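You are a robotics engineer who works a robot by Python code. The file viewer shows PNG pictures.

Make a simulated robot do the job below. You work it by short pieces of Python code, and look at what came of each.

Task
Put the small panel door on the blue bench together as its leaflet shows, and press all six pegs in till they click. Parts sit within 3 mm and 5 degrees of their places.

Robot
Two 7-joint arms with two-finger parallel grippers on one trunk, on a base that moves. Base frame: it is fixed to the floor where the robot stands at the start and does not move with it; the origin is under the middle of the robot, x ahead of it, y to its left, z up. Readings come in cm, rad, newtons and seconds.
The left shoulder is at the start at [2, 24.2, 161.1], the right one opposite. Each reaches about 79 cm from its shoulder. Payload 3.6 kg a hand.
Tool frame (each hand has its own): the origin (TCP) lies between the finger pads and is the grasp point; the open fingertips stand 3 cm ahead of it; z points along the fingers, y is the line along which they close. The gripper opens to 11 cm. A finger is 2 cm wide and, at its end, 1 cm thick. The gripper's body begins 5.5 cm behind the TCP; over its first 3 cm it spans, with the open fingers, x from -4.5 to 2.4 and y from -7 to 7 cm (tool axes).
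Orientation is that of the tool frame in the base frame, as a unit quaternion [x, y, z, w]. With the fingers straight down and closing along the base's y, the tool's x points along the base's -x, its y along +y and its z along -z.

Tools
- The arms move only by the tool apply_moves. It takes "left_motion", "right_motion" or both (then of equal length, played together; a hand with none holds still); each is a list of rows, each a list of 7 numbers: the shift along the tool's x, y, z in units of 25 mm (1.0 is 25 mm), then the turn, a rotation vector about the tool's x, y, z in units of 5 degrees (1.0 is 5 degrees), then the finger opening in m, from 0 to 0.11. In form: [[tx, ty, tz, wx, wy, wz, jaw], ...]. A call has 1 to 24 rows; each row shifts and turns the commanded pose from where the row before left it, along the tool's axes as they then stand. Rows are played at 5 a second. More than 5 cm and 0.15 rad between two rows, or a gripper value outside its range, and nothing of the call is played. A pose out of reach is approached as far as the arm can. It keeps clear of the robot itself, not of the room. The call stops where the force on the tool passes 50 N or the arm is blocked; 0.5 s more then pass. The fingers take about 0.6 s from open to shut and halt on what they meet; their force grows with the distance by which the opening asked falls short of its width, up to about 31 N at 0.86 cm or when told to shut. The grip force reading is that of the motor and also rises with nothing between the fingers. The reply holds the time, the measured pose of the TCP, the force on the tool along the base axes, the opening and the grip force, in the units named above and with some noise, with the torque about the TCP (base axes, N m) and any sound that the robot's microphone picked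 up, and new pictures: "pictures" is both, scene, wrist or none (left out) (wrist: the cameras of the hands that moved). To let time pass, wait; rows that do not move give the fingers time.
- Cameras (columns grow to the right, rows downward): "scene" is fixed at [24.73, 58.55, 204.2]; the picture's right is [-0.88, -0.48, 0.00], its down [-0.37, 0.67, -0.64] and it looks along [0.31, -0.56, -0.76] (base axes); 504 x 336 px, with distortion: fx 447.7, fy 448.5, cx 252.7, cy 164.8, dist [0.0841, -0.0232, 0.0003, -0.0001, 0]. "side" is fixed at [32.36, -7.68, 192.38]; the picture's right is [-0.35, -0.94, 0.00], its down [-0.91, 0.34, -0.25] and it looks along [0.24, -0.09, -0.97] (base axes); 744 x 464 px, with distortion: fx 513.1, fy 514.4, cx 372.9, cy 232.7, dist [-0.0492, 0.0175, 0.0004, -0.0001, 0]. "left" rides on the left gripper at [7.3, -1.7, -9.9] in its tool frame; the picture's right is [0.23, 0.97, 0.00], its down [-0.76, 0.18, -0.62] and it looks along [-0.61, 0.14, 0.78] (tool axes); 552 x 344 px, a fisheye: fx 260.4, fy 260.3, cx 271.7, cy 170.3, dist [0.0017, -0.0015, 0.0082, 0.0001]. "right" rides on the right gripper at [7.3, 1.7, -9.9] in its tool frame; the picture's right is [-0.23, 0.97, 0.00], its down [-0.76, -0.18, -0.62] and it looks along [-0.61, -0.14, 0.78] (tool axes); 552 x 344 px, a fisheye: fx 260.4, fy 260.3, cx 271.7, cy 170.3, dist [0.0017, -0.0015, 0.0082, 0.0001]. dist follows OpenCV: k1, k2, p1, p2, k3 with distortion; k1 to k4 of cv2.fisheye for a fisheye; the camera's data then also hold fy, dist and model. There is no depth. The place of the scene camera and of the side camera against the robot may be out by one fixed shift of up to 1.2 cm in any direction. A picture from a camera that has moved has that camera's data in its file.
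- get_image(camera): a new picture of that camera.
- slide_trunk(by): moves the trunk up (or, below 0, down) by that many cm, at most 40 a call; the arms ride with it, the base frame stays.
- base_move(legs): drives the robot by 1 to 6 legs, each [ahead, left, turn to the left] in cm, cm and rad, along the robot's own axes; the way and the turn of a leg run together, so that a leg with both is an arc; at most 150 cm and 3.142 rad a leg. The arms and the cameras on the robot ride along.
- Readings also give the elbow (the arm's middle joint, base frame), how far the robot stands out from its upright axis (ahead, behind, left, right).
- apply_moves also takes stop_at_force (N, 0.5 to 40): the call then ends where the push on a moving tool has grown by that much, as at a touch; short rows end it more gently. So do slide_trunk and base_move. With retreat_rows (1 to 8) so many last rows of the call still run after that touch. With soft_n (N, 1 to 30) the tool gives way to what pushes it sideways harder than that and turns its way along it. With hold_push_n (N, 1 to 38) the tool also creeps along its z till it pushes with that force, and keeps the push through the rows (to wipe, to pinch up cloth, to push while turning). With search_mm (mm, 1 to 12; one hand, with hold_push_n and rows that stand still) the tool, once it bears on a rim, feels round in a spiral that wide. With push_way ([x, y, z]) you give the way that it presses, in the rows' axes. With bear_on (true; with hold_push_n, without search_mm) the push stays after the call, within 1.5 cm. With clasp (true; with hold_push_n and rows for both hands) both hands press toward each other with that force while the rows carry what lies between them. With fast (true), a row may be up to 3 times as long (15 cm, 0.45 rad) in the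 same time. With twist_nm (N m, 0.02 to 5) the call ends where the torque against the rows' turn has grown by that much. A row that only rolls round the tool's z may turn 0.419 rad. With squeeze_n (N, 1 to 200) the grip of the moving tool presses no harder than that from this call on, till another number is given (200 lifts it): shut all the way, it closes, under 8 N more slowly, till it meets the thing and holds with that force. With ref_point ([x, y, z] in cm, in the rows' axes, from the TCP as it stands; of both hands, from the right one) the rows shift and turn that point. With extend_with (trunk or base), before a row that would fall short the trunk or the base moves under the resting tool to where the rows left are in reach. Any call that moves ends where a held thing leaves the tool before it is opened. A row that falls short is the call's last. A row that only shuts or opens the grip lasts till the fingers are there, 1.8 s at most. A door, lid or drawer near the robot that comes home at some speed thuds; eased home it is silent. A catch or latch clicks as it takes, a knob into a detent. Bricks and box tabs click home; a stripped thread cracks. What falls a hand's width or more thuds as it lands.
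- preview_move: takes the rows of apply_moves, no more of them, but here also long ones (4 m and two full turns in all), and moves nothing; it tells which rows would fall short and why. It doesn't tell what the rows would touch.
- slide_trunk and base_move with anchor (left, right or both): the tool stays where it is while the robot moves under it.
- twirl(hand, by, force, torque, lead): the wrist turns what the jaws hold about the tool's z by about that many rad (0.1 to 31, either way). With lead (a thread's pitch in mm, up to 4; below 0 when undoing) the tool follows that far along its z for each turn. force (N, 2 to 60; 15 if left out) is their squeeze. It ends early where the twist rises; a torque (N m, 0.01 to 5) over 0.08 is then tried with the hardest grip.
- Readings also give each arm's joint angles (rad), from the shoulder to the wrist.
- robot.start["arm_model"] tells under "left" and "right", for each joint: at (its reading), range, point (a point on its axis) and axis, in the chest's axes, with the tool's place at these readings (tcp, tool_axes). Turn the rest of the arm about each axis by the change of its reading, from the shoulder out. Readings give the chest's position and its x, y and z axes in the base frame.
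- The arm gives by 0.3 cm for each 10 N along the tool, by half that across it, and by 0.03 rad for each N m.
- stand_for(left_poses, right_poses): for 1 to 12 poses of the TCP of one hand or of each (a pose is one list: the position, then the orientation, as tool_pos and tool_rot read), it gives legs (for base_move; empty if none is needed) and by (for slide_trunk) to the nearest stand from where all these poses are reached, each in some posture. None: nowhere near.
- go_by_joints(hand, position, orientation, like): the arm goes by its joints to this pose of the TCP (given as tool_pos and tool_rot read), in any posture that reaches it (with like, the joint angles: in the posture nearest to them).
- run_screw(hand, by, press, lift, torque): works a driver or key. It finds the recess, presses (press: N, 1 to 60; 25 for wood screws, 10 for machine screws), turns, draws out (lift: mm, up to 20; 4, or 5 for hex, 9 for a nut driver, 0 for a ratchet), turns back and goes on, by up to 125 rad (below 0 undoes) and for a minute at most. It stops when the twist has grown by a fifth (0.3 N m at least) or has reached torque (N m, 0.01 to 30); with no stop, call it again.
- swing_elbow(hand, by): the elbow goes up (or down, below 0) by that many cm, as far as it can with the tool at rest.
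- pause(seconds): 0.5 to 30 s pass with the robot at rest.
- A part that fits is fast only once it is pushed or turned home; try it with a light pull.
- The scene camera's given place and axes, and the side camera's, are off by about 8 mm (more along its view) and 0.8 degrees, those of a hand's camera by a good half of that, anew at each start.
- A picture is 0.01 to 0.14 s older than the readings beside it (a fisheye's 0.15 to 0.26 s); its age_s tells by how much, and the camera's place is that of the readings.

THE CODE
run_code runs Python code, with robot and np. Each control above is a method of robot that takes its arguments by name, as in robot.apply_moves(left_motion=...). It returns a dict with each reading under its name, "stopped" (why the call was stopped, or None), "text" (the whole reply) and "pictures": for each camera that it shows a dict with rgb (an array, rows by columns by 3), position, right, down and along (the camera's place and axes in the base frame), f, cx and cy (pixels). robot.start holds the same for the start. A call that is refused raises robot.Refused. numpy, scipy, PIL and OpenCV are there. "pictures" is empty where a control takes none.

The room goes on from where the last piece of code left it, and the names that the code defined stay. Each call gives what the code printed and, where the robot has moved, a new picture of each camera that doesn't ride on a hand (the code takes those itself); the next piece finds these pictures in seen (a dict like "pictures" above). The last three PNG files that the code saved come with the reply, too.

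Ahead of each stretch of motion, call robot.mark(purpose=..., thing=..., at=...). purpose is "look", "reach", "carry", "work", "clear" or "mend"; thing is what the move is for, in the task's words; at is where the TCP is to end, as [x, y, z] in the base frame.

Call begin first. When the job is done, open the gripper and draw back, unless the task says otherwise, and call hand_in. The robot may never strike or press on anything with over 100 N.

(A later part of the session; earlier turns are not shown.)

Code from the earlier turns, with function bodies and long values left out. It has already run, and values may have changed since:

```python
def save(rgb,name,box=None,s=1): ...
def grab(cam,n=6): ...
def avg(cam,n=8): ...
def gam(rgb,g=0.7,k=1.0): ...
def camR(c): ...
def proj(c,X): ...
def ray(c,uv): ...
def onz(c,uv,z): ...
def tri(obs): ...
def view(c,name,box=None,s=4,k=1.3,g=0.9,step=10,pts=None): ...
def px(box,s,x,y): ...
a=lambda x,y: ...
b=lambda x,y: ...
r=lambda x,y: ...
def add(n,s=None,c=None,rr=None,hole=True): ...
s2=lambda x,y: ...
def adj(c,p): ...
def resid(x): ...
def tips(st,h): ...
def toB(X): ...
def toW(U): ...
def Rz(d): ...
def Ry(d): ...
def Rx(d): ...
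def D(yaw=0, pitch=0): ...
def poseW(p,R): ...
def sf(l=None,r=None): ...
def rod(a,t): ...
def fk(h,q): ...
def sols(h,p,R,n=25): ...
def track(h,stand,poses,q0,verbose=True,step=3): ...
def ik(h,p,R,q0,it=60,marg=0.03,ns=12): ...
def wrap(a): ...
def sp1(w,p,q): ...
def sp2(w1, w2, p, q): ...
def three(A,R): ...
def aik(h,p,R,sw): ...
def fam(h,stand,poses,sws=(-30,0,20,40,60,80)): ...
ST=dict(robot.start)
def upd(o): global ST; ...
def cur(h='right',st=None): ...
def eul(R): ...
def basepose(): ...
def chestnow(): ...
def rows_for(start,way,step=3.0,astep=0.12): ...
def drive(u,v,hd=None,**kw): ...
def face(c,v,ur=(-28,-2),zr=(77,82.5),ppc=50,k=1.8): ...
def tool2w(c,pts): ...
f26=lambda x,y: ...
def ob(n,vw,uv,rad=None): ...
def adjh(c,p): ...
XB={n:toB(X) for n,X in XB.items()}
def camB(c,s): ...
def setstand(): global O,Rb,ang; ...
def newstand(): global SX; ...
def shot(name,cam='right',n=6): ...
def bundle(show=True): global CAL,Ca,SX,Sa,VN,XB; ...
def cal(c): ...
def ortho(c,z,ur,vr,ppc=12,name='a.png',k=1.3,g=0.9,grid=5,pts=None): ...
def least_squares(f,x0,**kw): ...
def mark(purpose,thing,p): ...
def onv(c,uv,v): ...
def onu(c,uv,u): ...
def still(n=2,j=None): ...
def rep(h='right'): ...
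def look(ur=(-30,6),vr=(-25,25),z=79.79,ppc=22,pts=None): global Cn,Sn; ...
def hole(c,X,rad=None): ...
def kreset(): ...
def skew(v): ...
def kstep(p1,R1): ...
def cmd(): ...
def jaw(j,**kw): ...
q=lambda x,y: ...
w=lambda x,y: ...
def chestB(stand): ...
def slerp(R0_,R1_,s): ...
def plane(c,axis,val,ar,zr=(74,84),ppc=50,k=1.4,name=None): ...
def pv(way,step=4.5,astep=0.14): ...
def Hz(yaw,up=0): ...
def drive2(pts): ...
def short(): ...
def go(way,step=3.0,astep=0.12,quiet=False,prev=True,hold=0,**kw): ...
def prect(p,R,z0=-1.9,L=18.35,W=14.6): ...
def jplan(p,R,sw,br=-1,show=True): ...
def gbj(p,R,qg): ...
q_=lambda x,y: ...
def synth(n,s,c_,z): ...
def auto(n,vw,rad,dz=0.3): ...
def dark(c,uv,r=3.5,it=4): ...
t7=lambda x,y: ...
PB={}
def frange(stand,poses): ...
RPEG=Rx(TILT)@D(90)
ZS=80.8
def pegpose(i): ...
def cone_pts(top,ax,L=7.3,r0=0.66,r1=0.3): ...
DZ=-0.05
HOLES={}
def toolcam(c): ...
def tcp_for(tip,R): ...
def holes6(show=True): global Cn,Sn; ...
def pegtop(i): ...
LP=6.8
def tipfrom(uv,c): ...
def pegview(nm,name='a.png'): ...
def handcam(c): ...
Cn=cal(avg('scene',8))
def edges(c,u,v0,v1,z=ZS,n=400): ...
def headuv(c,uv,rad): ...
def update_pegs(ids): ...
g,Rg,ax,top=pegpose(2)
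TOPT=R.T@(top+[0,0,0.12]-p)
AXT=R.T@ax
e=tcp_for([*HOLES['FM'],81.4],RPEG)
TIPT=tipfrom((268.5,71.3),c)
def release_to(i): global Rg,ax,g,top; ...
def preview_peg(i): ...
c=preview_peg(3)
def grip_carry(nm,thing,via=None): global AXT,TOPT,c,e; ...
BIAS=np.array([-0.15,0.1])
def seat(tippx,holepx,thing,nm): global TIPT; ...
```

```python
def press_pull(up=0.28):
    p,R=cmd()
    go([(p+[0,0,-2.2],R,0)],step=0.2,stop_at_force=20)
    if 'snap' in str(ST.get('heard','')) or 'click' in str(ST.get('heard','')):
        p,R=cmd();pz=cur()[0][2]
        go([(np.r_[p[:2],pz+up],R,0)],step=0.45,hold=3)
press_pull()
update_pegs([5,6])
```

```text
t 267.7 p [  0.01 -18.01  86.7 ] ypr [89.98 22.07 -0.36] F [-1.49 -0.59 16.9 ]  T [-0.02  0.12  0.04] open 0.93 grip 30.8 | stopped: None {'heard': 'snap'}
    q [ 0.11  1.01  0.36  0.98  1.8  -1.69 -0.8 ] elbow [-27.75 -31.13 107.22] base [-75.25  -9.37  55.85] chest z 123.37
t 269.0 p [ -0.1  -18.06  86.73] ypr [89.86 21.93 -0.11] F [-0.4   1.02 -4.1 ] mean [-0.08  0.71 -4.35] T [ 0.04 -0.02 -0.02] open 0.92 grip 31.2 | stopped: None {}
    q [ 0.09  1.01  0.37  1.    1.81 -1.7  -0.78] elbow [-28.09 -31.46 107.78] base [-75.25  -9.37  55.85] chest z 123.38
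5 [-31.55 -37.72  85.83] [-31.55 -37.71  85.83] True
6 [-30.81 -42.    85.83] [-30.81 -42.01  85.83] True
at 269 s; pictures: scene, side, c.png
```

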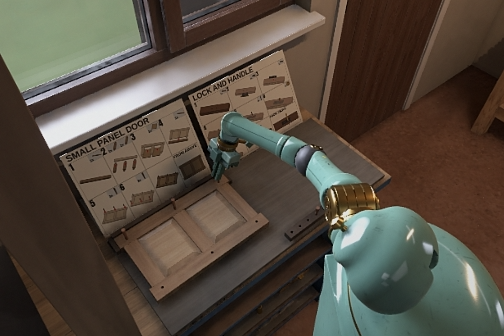

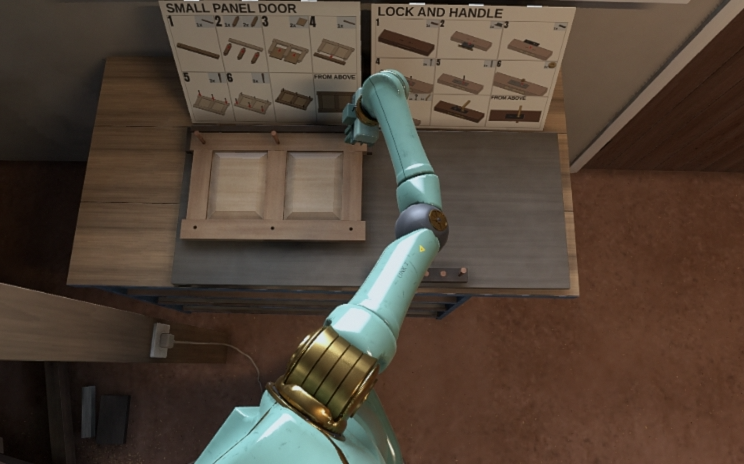

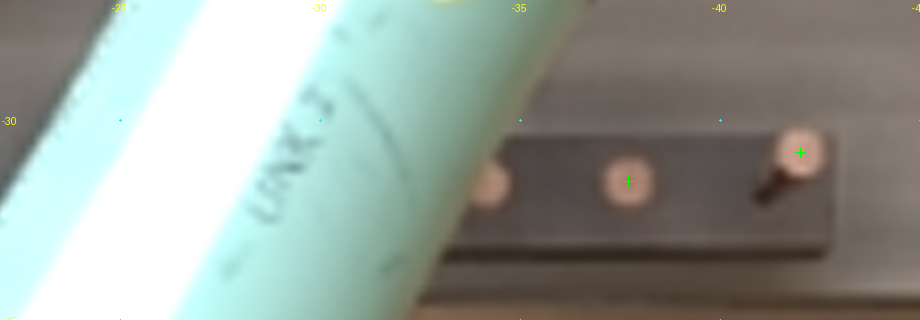

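```python
release_to(4)
c=preview_peg(4)
holes6()
```

```text
t 272.7 p [-31.99 -34.28  89.67] ypr [92.09 13.56 -7.35] F [-0.52  0.76 -0.4 ]  T [0.04 0.01 0.02] open 2.75 grip 0.0 | stopped: None {}
    q [-0.92  0.05  1.22  2.27  1.75 -1.84 -0.79] elbow [-62.83 -42.2  106.45] base [-75.25  -9.37  55.85] chest z 123.35
FL [ 0.29 17.84] [ 0.45 17.7 ]
FM [0.3  0.06] [ 0.47 -0.12]
FR [  0.44 -17.67] [  0.72 -18.16]
NL [-20.69  17.64] [-20.72  17.62]
NM [-20.72  -0.08] [-20.73  -0.07]
NR [-20.72 -17.82] [-20.73 -17.83]
at 273 s; pictures: scene, side, a.png
```

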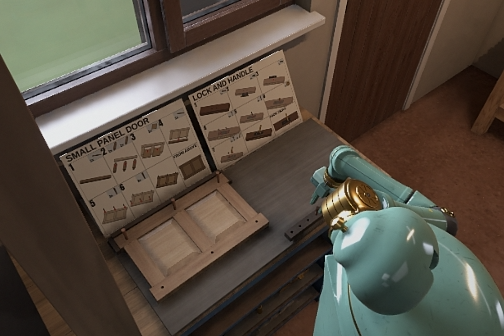

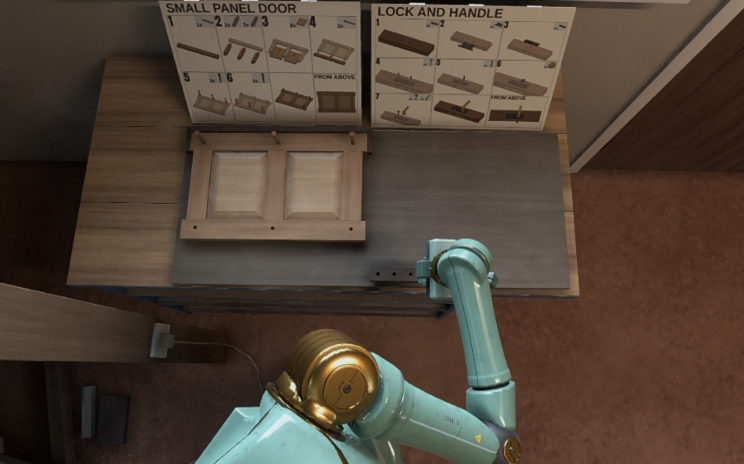

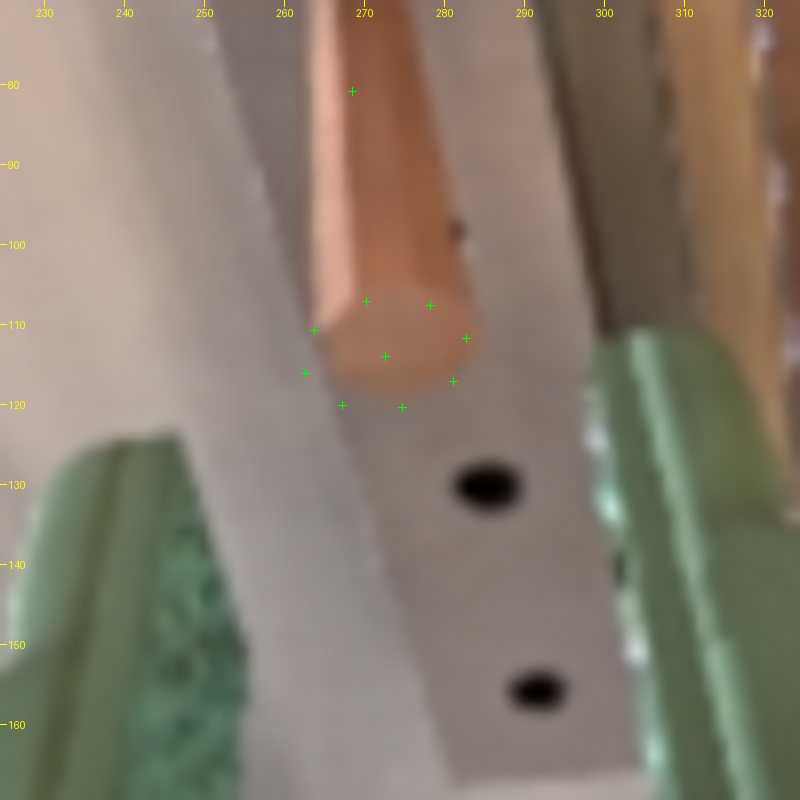

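```python
BIAS=np.array([-0.25,0.0])
grip_carry('NL','fourth peg')
update_pegs([5,6])
```

```text
t 273.8 p [-31.48 -34.39  86.91] ypr [92.24 13.62 -7.28] F [-0.69 -1.24  0.4 ]  T [ 0.02 -0.02 -0.01] open 2.75 grip 0.1 | stopped: None {}
    q [-0.84  0.03  1.18  2.19  1.67 -1.84 -0.86] elbow [-62.73 -41.   103.92] base [-75.25  -9.37  55.85] chest z 123.4
t 274.9 p [-31.51 -34.41  86.92] ypr [92.04 13.57 -6.93] F [-2.73  0.1   0.2 ] mean [-1.01  0.16  0.11] T [ 0.07  0.16 -0.02] open 0.98 grip 30.4 | stopped: None {}
    q [-0.84  0.04  1.18  2.19  1.68 -1.84 -0.86] elbow [-62.61 -40.93 104.3 ] base [-75.25  -9.37  55.85] chest z 123.4
t 279.0 p [-20.78  17.24  88.81] ypr [90.35 22.01 -0.11] F [ 0.15  0.17 -0.2 ]  T [ 0.    0.   -0.03] open 0.97 grip 31.8 | stopped: None {}
    q [ 0.53  0.55 -0.27  1.64  1.34 -1.85  0.28] elbow [-31.5  -15.97  99.38] base [-75.25  -9.37  55.85] chest z 123.4
5 [-31.55 -37.71  85.83] [-31.55 -37.71  85.83] True
6 [-30.81 -42.01  85.83] [-30.81 -42.01  85.83] True
at 279 s; pictures: scene, side, a.png, c.png
```

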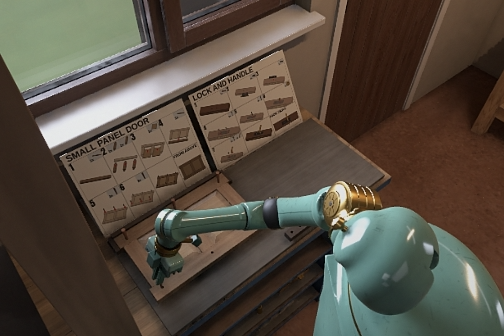

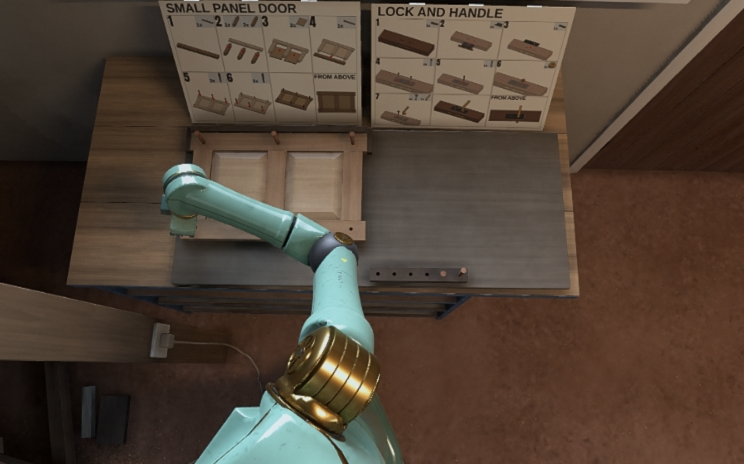

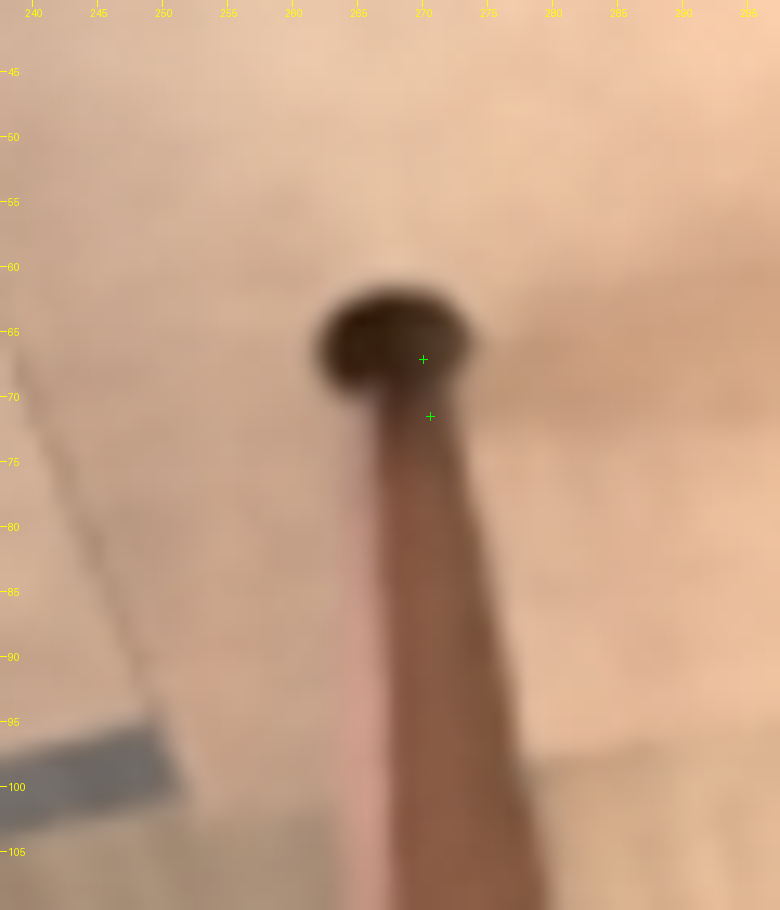

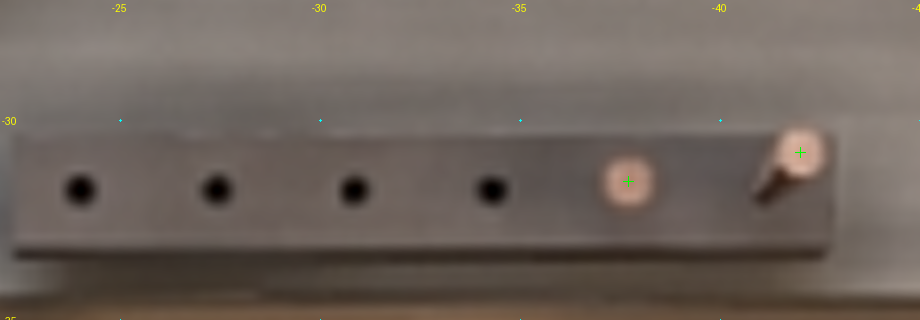

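```python
seat((268.3,70.8),(267.9,66.1),'fourth peg','NL')
```

```text
TIPT [2.44 0.11 7.34] hole [-20.94  17.64  80.8 ] off [-0.03 -0.12 -0.38] axis [ 0.01 -0.    1.  ]
t 280.8 p [-20.94  17.23  87.95] ypr [90.03 21.93 -0.14] F [-1.04 -0.63 -1.8 ]  T [-0.03  0.03  0.02] open 0.97 grip 30.9 | stopped: stopped in row 7 (right hand): the force on the tool changed by as much as was asked; the commanded pose now lies on the row's line, as far along as the tool got {'stopped in row 7 (right hand)': "the force on the tool changed by as much as was asked; the commanded pose now lies on the row's line, as far along as the tool got"}
    q [ 0.52  0.55 -0.27  1.62  1.32 -1.82  0.26] elbow [-31.78 -15.97  99.29] base [-75.25  -9.37  55.85] chest z 123.39
at 281 s; pictures: scene, side, a.png
```

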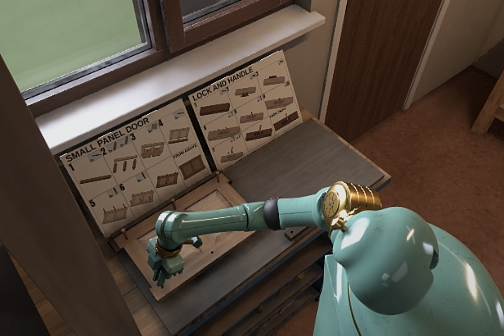

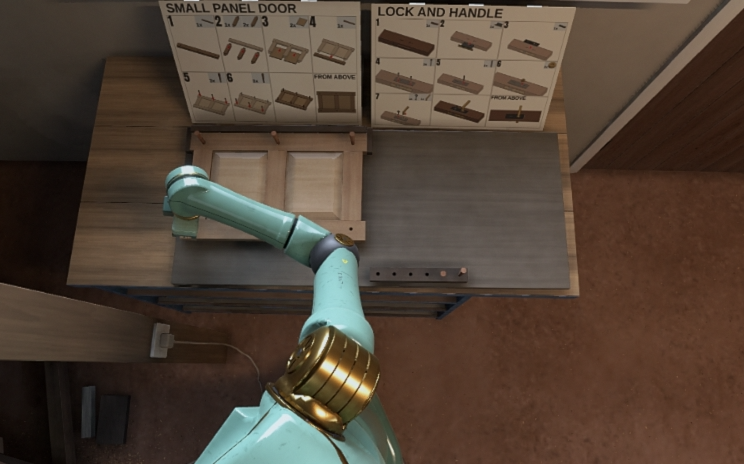

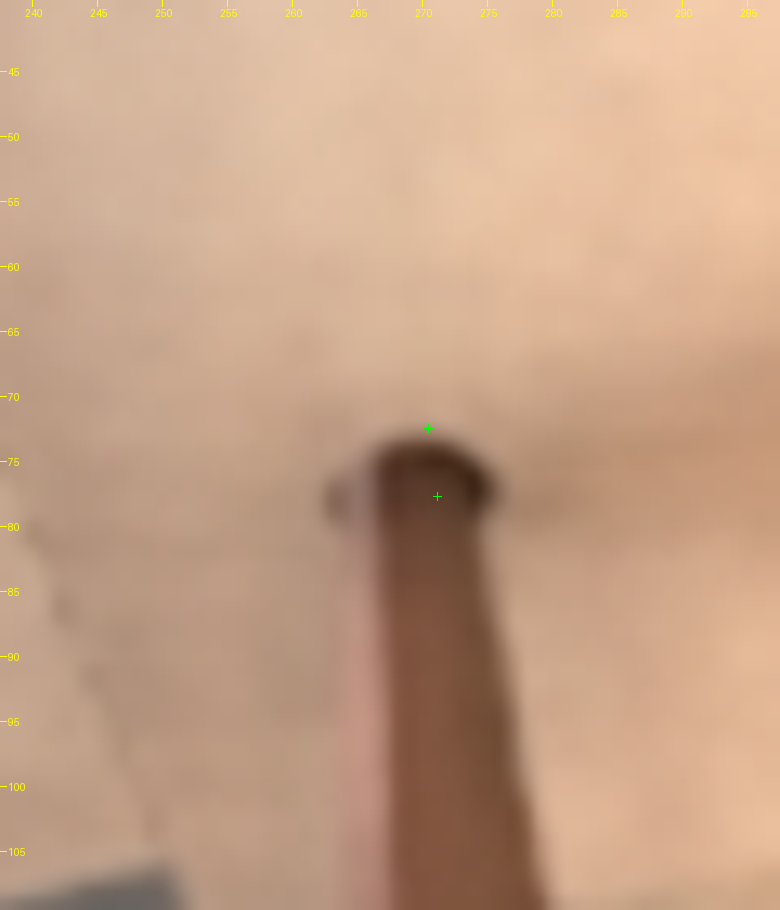

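```python
press_pull(0.25)
Sn=cal(avg('side',6));print(hole(Sn,np.r_[HOLES['NR'],80.68]))
update_pegs([5,6])
```

```text
t 283.4 p [-20.91  17.27  86.78] ypr [90.28 22.61 -0.23] F [-1.93 -0.01 16.6 ]  T [0.02 0.14 0.02] open 0.98 grip 30.7 | stopped: None {'heard': 'snap'}
    q [ 0.5   0.53 -0.27  1.59  1.29 -1.76  0.21] elbow [-31.94 -16.37  99.2 ] base [-75.25  -9.37  55.85] chest z 123.31
t 284.7 p [-20.85  17.25  87.1 ] ypr [90.01 22.   -0.04] F [-1.26  1.01 -4.  ] mean [-1.34  1.02 -4.09] T [0.06 0.04 0.03] open 0.97 grip 31.1 | stopped: None {}
    q [ 0.51  0.54 -0.28  1.61  1.3  -1.78  0.23] elbow [-32.06 -16.31  99.45] base [-75.25  -9.37  55.85] chest z 123.19
[-20.72 -17.82]
5 [-31.55 -37.71  85.83] [-31.55 -37.71  85.83] True
6 [-30.81 -42.01  85.83] [-30.81 -42.01  85.83] True
at 285 s; pictures: scene, side, c.png
```

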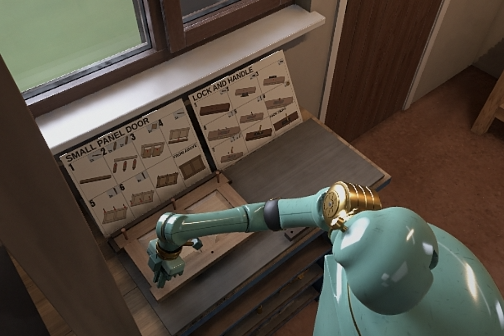

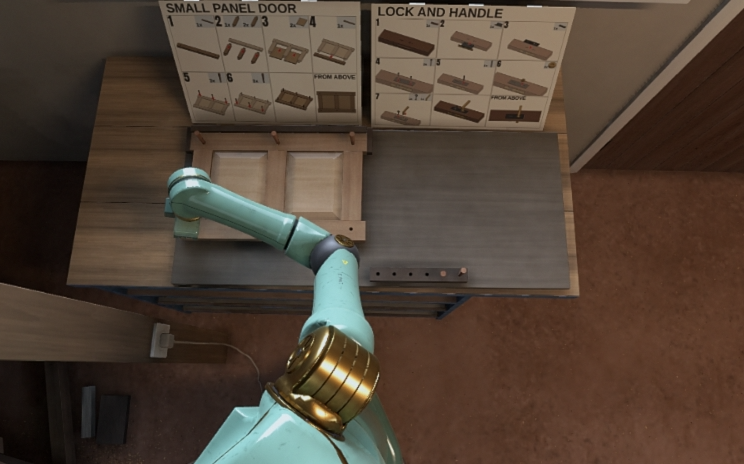

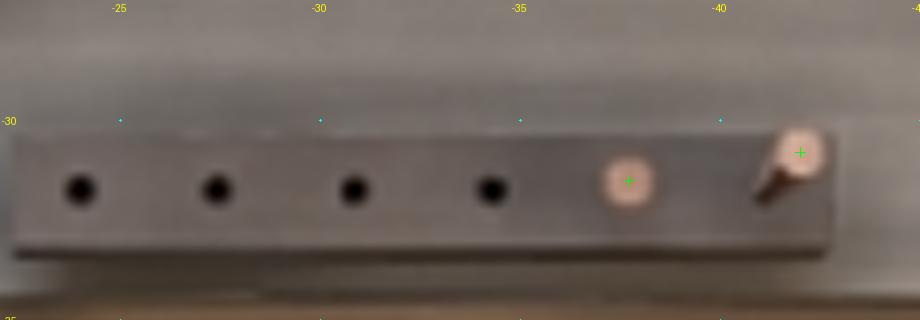

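```python
def release_to(i):
    global g,Rg,ax,top
    p,R=cmd()
    mark('clear','peg',p+[0,0,2.2])
    go([(p+[0,0,-0.22],R,2.8)],hold=1,quiet=True)
    g,Rg,ax,top=pegpose(i)
    mark('reach','next peg',g)
    return go([(p+[0,0,2.0],R,2.8,1.2),(p+[-0.4,-2,3.6],R,2.8),(g+3.6*ax+[0.6,2,0],Rg,2.8),(g+2.7*ax,Rg,2.8)],step=4.5,hold=1)
release_to(5)
c=preview_peg(5)
holes6()
```

```text
t 290.1 p [-31.85 -37.78  89.85] ypr [92.05 12.99 -7.36] F [-0.13  1.13  0.2 ]  T [ 0.02 -0.   -0.03] open 2.76 grip 0.1 | stopped: None {}
    q [-0.87  0.03  1.32  2.17  1.82 -1.95 -0.87] elbow [-63.14 -41.69 105.33] base [-75.25  -9.37  55.85] chest z 123.3
FL [ 0.29 17.83] [ 0.44 17.71]
FM [0.35 0.07] [ 0.47 -0.11]
FR [  0.43 -17.67] [  0.76 -18.16]
NL [-20.55  17.89] [-20.37  17.55]
NM [-20.72  -0.08] [-20.73  -0.08]
NR [-20.74 -17.81] [-20.75 -17.82]
at 290 s; pictures: scene, side, a.png
```

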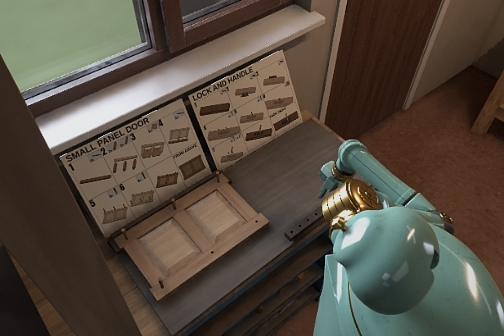

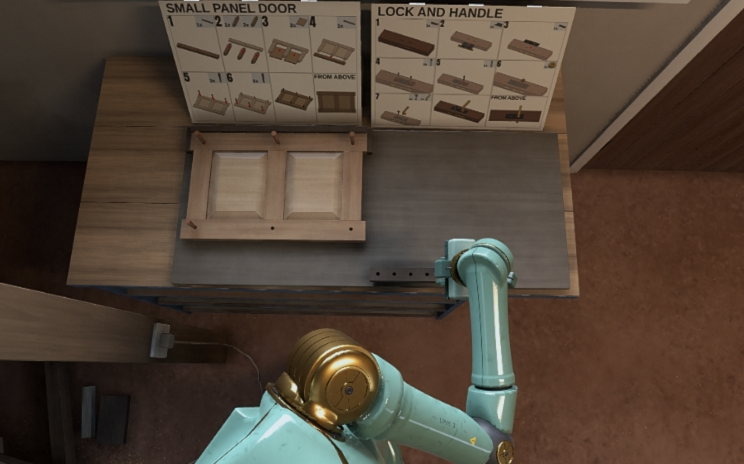

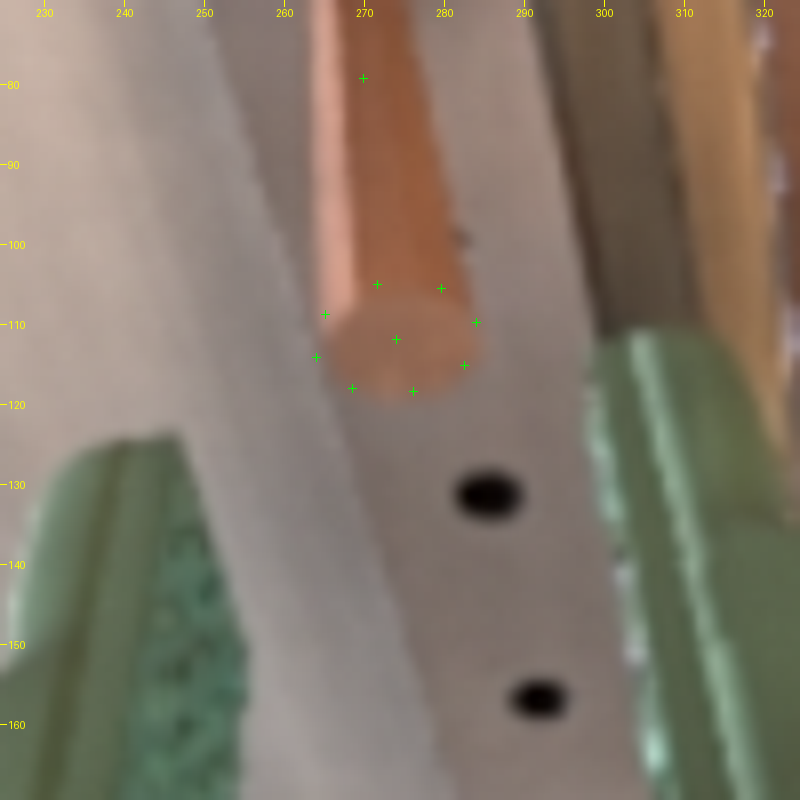

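```python
grip_carry('NM','fifth peg')
update_pegs([6])
```

```text
t 291.2 p [-31.67 -38.14  86.64] ypr [92.05 12.99 -7.36] F [-0.31  0.52 -0.1 ]  T [-0.01  0.02  0.01] open 2.76 grip 0.1 | stopped: None {}
    q [-0.8   0.02  1.29  2.1   1.72 -1.92 -0.96] elbow [-62.8  -40.21 103.65] base [-75.25  -9.37  55.85] chest z 123.3
t 291.8 p [-31.66 -38.12  86.63] ypr [92.05 12.99 -7.36] F [ 0.04 -0.09 -0.2 ] mean [0.12 0.39 0.34] T [-0.01 -0.03 -0.02] open 0.98 grip 30.4 | stopped: None {}
    q [-0.8   0.02  1.29  2.1   1.72 -1.92 -0.96] elbow [-62.73 -39.91 103.35] base [-75.25  -9.37  55.85] chest z 123.3
t 295.2 p [-20.9   -0.25  89.1 ] ypr [90.21 22.03 -0.24] F [ 1.17  0.03 -0.3 ]  T [-0.02  0.03 -0.02] open 0.98 grip 31.2 | stopped: None {}
    q [-0.09  0.76  0.23  2.03  1.54 -1.81  0.14] elbow [-34.61 -32.22 100.75] base [-75.25  -9.37  55.85] chest z 123.26
6 [-30.81 -42.01  85.83] [-30.81 -42.    85.83] True
at 295 s; pictures: scene, side, a.png, c.png
```

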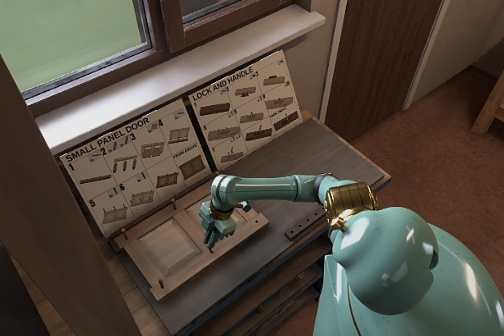

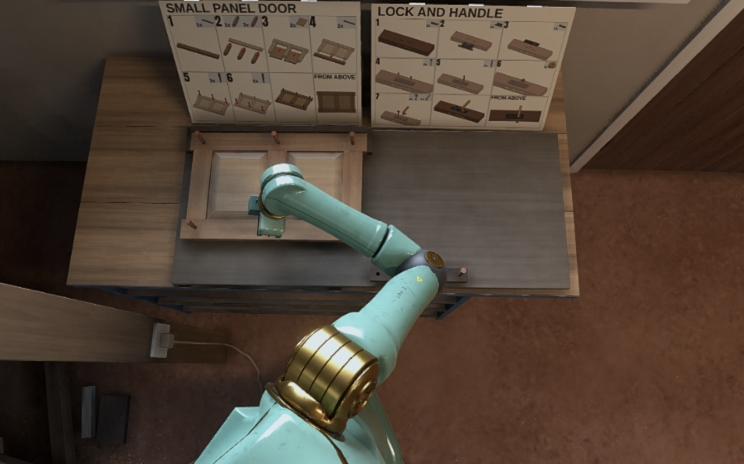

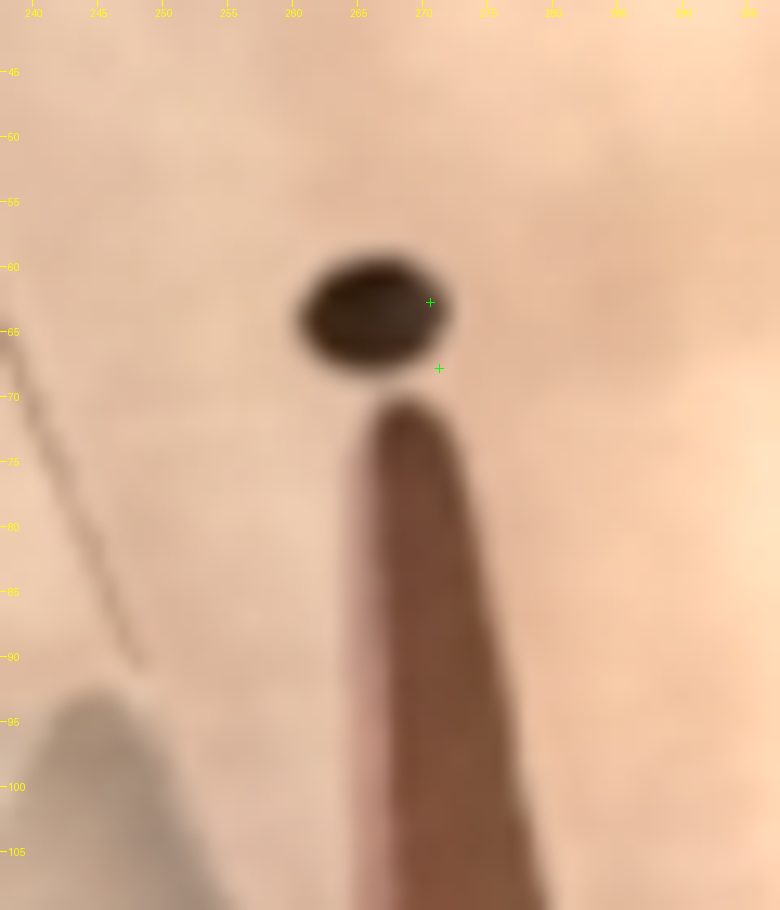

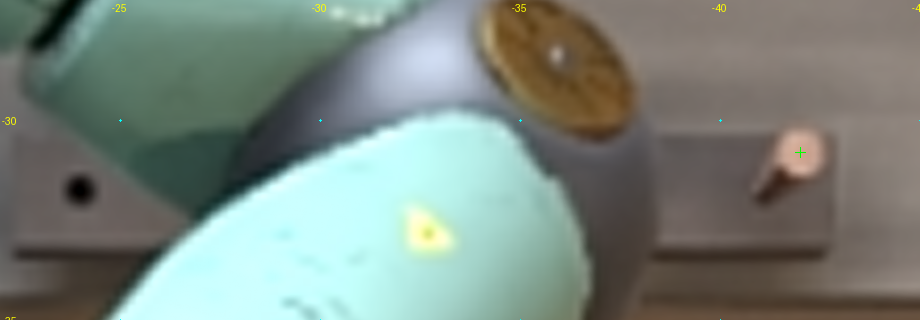

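```python
print(TOPT)
seat((268.5,72.5),(266.3,63.7),'fifth peg','NM')
```

```text
[-0.15 -0.03  0.93]
TIPT [2.34 0.1  7.25] hole [-20.93  -0.16  80.8 ] off [ 0.04 -0.25 -0.71] axis [ 0.02 -0.01  1.  ]
t 297.3 p [-20.87  -0.75  87.66] ypr [90.15 22.22  0.06] F [ 0.32  0.56 -2.8 ]  T [ 0.01 -0.04  0.01] open 0.98 grip 31.2 | stopped: stopped in row 7 (right hand): the force on the tool changed by as much as was asked; the commanded pose now lies on the row's line, as far along as the tool got {'stopped in row 7 (right hand)': "the force on the tool changed by as much as was asked; the commanded pose now lies on the row's line, as far along as the tool got"}
    q [-0.12  0.73  0.24  2.    1.51 -1.78  0.09] elbow [-35.63 -32.15 100.27] base [-75.25  -9.37  55.85] chest z 123.26
at 297 s; pictures: scene, side, a.png
```

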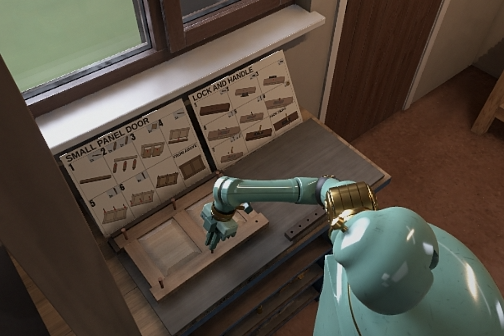

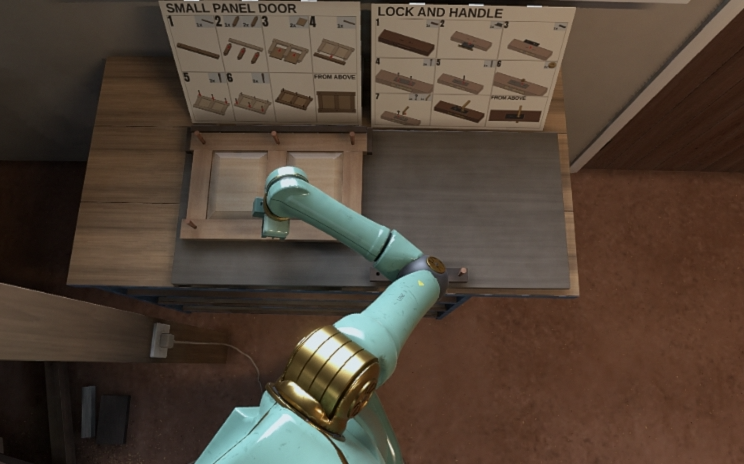

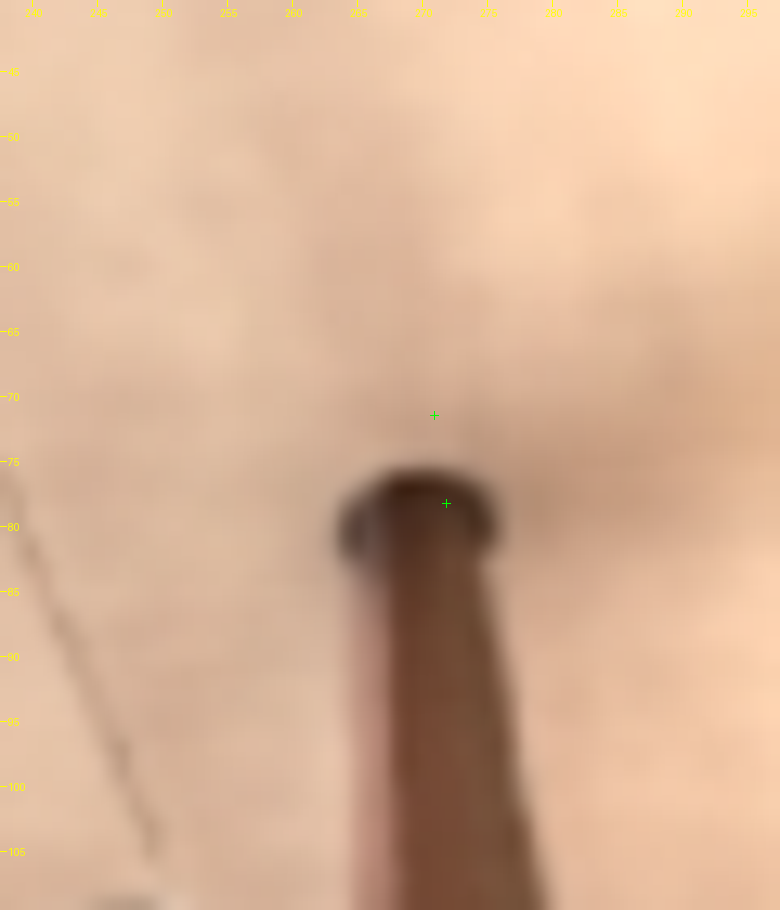

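```python
press_pull(0.25)
update_pegs([6])
print(pegpose(6))
```

```text
t 300.3 p [-20.88  -0.85  86.5 ] ypr [90.14 22.13  0.13] F [-1.52 -0.5   1.  ]  T [-0.09  0.06  0.05] open 0.98 grip 31.2 | stopped: stopped in row 11 (right hand): the force on the tool changed by as much as was asked; the commanded pose now lies on the row's line, as far along as the tool got {'heard': 'snap', 'stopped in row 11 (right hand)': "the force on the tool changed by as much as was asked; the commanded pose now lies on the row's line, as far along as the tool got"}
    q [-0.12  0.71  0.23  1.98  1.48 -1.74  0.05] elbow [-35.83 -32.43  99.97] base [-75.25  -9.37  55.85] chest z 123.22
t 301.2 p [-20.92  -0.96  86.63] ypr [90.19 22.09 -0.14] F [-0.2   0.24 -5.2 ] mean [-0.15 -0.3  -3.23] T [-0.11  0.07 -0.02] open 0.98 grip 31.3 | stopped: None {}
    q [-0.13  0.72  0.23  1.98  1.48 -1.75  0.06] elbow [-36.05 -32.22 100.22] base [-75.25  -9.37  55.85] chest z 123.3
6 [-30.81 -42.    85.83] [-30.81 -42.01  85.83] True
(array([-30.8 , -42.47,  86.79]), array([[-0.  , -1.  , -0.01],
       [-0.93,  0.  ,  0.36],
       [-0.36,  0.01, -0.93]]), array([0.01, 0.02, 1.  ]), array([-30.81, -42.01,  85.78]))
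at 301 s; pictures: scene, side, c.png
```

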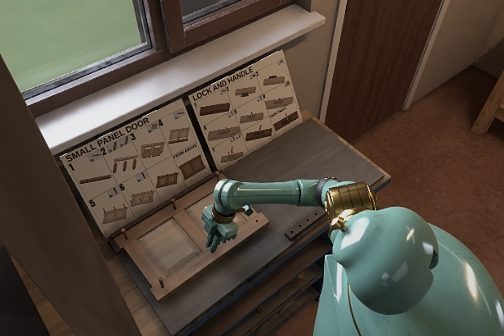

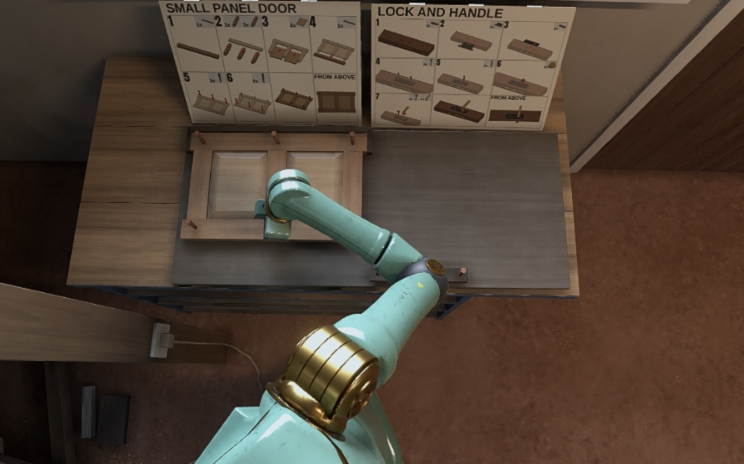

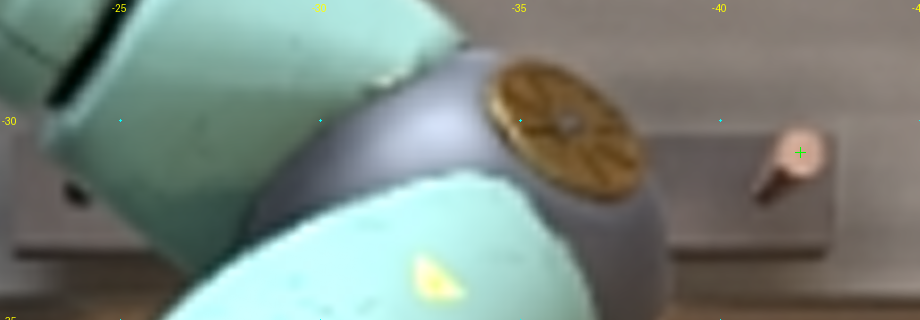

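```python
import cv2
S_old,C_old=Sn,Cn
S_new=cal(avg('side',8));C_new=cal(avg('scene',8))
def orth(c,z,ur,vr,ppc=20):
    us=np.arange(ur[1],ur[0],-1/ppc);vs=np.arange(vr[1],vr[0],-1/ppc)
    U,V=np.meshgrid(us,vs,indexing='ij');P=np.c_[U.ravel(),V.ravel(),np.full(U.size,z)]
    uv=proj(c,P).reshape(*U.shape,2).astype(np.float32)
    return cv2.remap(np.asarray(c['rgb'],np.float32),uv[...,0],uv[...,1],cv2.INTER_CUBIC)
def shift(c0,c1,ur,vr,z=80.68,ppc=20):
    a=orth(c0,z,ur,vr,ppc);b=orth(c1,z,(ur[0]-0.8,ur[1]+0.8),(vr[0]-0.8,vr[1]+0.8),ppc)
    f=lambda x:np.log(x.clip(3,None)).astype(np.float32)
    r=cv2.matchTemplate(f(b),f(a),cv2.TM_CCOEFF_NORMED);i,j=np.unravel_index(r.argmax(),r.shape)
    return round(-(i-0.8*ppc)/ppc,2),round(-(j-0.8*ppc)/ppc,2),round(float(r.max()),3)
for nm,ur,vr in [('near left',(-24,-16),(15,23)),('far left',(-4,3),(15,23)),('far right',(-4,3),(-22,-15))]:
    print(nm,shift(S_old,S_new,ur,vr,ppc=40),shift(C_old,C_new,ur,vr,ppc=40))
ortho(S_new,80.68,(-26,5),(-25,25),22,'a.png')
```

```text
near left (np.float64(-0.0), np.float64(-0.1), 0.99) (np.float64(-0.0), np.float64(-0.12), 0.976)
far left (np.float64(-0.0), np.float64(-0.0), 0.999) (np.float64(-0.0), np.float64(-0.0), 0.995)
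far right (np.float64(-0.0), np.float64(-0.0), 0.998) (np.float64(0.1), np.float64(-0.02), 0.492)
at 301 s; pictures: a.png
```

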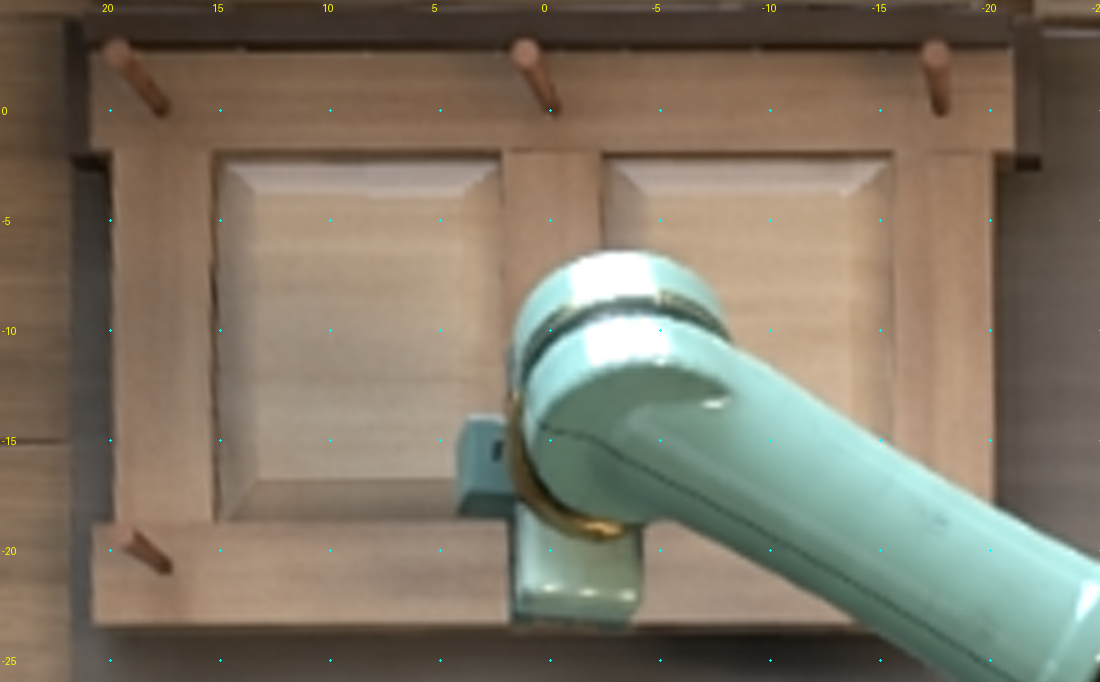

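```python
for nm,ur,vr in [('left panel top',(-8,-2.6),(3,14.5)),('left panel bottom',(-18.3,-13),(6,14.5)),('right panel top',(-6,-2.6),(-15,-3.2)),('left rail',(-16,-4),(14.5,21))]:
    print(nm,shift(S_old,S_new,ur,vr,z=80.4,ppc=40),shift(C_old,C_new,ur,vr,z=80.4,ppc=40))
print(cmd()[0],cur()[0])
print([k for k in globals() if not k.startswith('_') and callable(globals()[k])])
```

```text
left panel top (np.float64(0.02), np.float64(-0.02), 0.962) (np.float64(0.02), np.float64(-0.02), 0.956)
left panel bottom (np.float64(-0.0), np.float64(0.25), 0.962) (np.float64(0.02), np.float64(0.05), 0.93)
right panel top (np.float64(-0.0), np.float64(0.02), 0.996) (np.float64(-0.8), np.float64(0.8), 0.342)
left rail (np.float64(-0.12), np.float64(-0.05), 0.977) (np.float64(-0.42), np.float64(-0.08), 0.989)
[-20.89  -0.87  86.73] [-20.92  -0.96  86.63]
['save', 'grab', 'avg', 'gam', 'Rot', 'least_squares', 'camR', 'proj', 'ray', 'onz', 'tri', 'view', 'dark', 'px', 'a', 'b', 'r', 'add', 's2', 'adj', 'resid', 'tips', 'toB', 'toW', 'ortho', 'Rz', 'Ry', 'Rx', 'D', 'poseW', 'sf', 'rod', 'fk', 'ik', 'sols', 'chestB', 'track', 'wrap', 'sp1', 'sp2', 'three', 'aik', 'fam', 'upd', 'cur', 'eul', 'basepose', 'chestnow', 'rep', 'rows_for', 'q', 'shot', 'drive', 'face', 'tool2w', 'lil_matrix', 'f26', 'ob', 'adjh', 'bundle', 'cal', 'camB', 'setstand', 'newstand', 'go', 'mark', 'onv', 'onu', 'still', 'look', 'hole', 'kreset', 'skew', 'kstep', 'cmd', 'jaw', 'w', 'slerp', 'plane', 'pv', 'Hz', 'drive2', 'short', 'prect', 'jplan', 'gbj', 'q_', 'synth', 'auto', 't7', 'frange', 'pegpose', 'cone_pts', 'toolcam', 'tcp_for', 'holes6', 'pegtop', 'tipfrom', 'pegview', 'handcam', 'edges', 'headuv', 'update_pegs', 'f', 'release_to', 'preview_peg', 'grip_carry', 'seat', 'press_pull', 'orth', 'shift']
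at 301 s; pictures: none, as the robot has not moved
```

```python
p,R=cmd()
mark('mend','near stile',p+[0,0.2,-0.15])
go([(p+[0,0.2,-0.15],R,0)],step=0.15,hold=1)
S_new=cal(avg('side',8));C_new=cal(avg('scene',8))
for nm,ur,vr in [('near left',(-24,-16),(15,23)),('far left',(-4,3),(15,23))]:
    print(nm,shift(S_old,S_new,ur,vr,ppc=40),shift(C_old,C_new,ur,vr,ppc=40))
print(cmd()[0])
```

```text
t 301.9 p [-20.97  -0.72  86.58] ypr [90.09 22.11 -0.12] F [-0.58 -0.44 -1.6 ]  T [-0.09  0.04  0.03] open 0.98 grip 31.2 | stopped: None {}
    q [-0.12  0.72  0.22  1.98  1.48 -1.75  0.06] elbow [-35.89 -32.22  99.61] base [-75.25  -9.37  55.85] chest z 123.31
near left (np.float64(-0.0), np.float64(-0.0), 0.994) (np.float64(-0.0), np.float64(0.02), 0.984)
far left (np.float64(-0.0), np.float64(-0.0), 0.999) (np.float64(-0.0), np.float64(-0.0), 0.997)
[-20.94  -0.7   86.58]
at 302 s; pictures: scene, side
```

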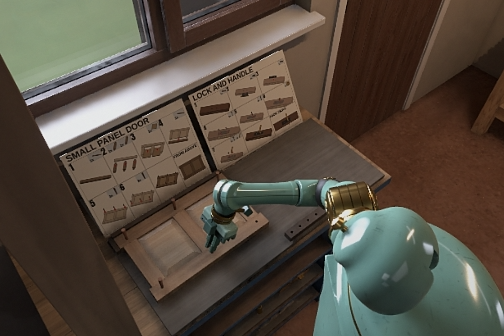

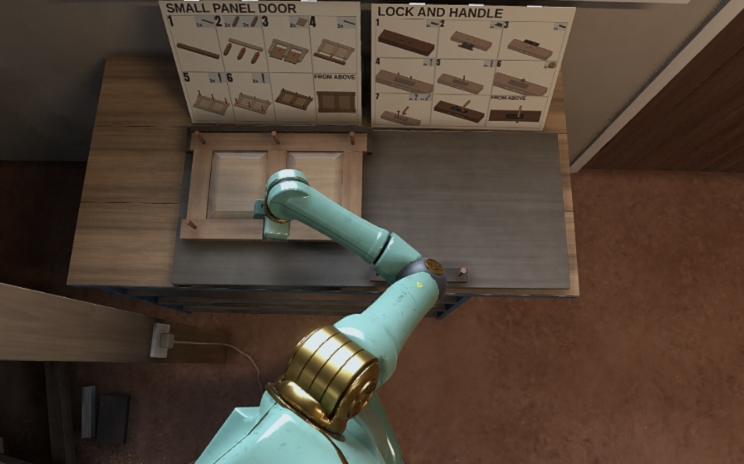

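```python
p,R=cmd()
mark('clear','fifth peg',p+[0,0,2.2])
go([(p,R,2.8)],hold=1,quiet=True)
g,Rg,ax,top=pegpose(6)
mark('reach','sixth peg',g)
go([(p+[0,0,2.4],R,2.8,1.2),(p+[-0.4,-2,4.0],R,2.8),(g+3.6*ax+[0.6,2,0],Rg,2.8),(g+2.7*ax,Rg,2.8)],step=4.5,hold=1)
c=preview_peg(6)
holes6()
```

```text
t 306.6 p [-30.96 -42.48  89.43] ypr [89.93 20.72  0.57] F [1.1  0.22 0.4 ]  T [0.06 0.01 0.02] open 2.76 grip 0.0 | stopped: None {}
    q [-0.9   0.18  1.37  1.86  2.08 -2.07 -0.93] elbow [-59.38 -43.9  106.69] base [-75.25  -9.37  55.85] chest z 123.2
FL [ 0.28 17.83] [ 0.44 17.7 ]
FM [0.35 0.07] [ 0.48 -0.13]
FR [  0.44 -17.67] [  0.72 -18.16]
NL [-20.54  17.92] [-20.31  17.58]
NM [-20.4    0.17] [-20.36  -0.31]
NR [-20.69 -17.79] [-20.72 -17.81]
at 307 s; pictures: scene, side, a.png
```

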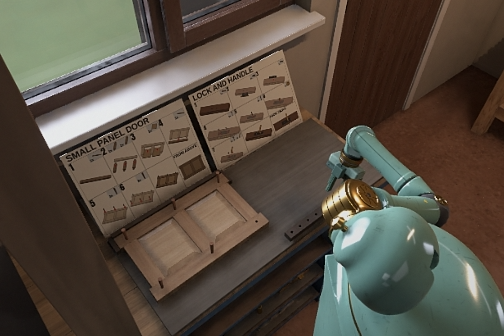

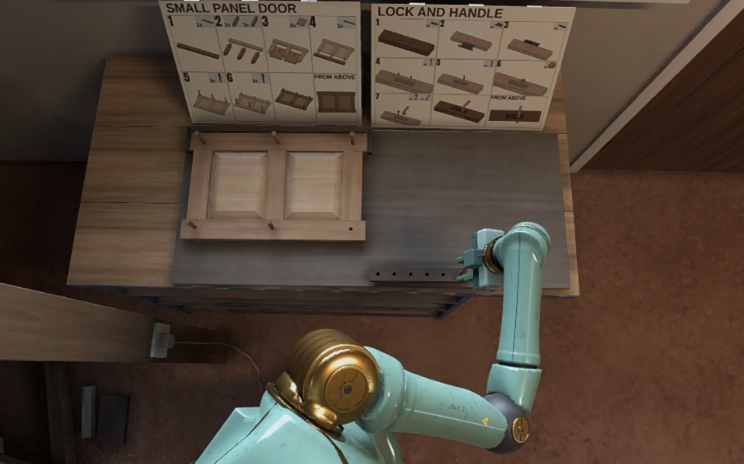

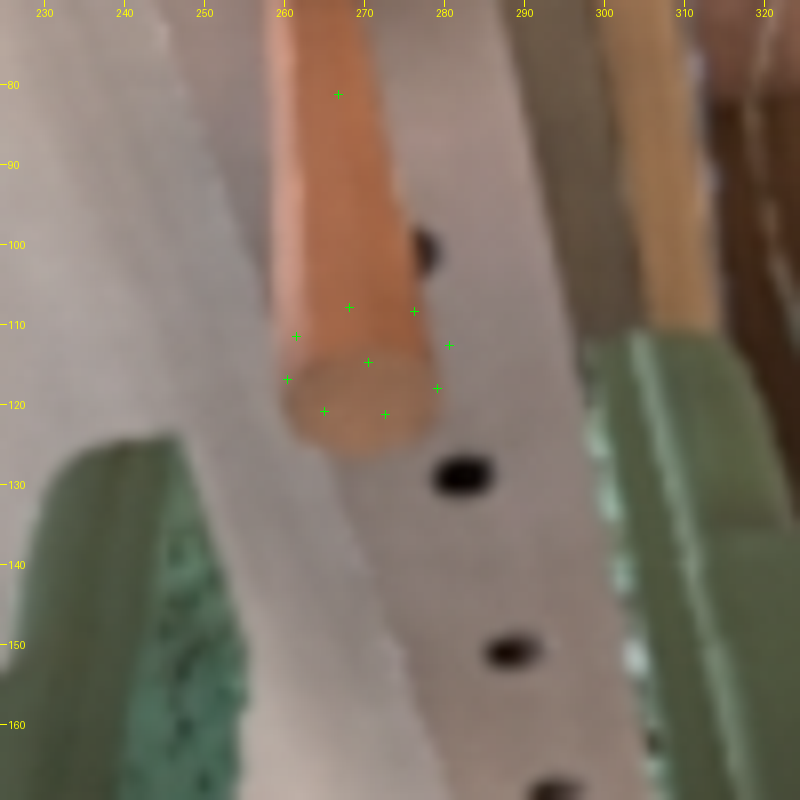

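```python
hc=handcam(c)
uvs=headuv(S_new,proj(S_new,XB['p6'])[0],2.8);print(uvs, headuv(Sn,proj(Sn,XB['p6'])[0],2.8))
for z in (85.7,85.8,85.9,86.0,86.1,86.2):
    print(z,onz(hc,np.array([[269.4,119.8]]),z)[0],onz(S_new,np.atleast_2d(uvs),z)[0])
print(PB[6],DZ)
view(c,'a.png',(215,10,335,150),7,k=1.3,step=10,pts=proj(hc,[top,PB[6],np.r_[PB[6][:2],80.0],np.r_[PB[6][:2],81.0]]))
ortho(Sn,85.83,(-35,-27),(-46,-34),40,'c.png',pts=[XB['p6']])
```

```text
[463.18 269.86] [459.83 266.29]
85.7 [-30.64 -41.53  85.7 ] [-30.79 -42.03  85.7 ]
85.8 [-30.66 -41.64  85.8 ] [-30.8  -42.02  85.8 ]
85.9 [-30.68 -41.74  85.9 ] [-30.82 -42.    85.9 ]
86.0 [-30.69 -41.85  86.  ] [-30.84 -41.98  86.  ]
86.1 [-30.71 -41.96  86.1 ] [-30.86 -41.97  86.1 ]
86.2 [-30.72 -42.07  86.2 ] [-30.88 -41.95  86.2 ]
[-30.87 -42.11  80.7 ] -0.05
at 307 s; pictures: a.png, c.png
```

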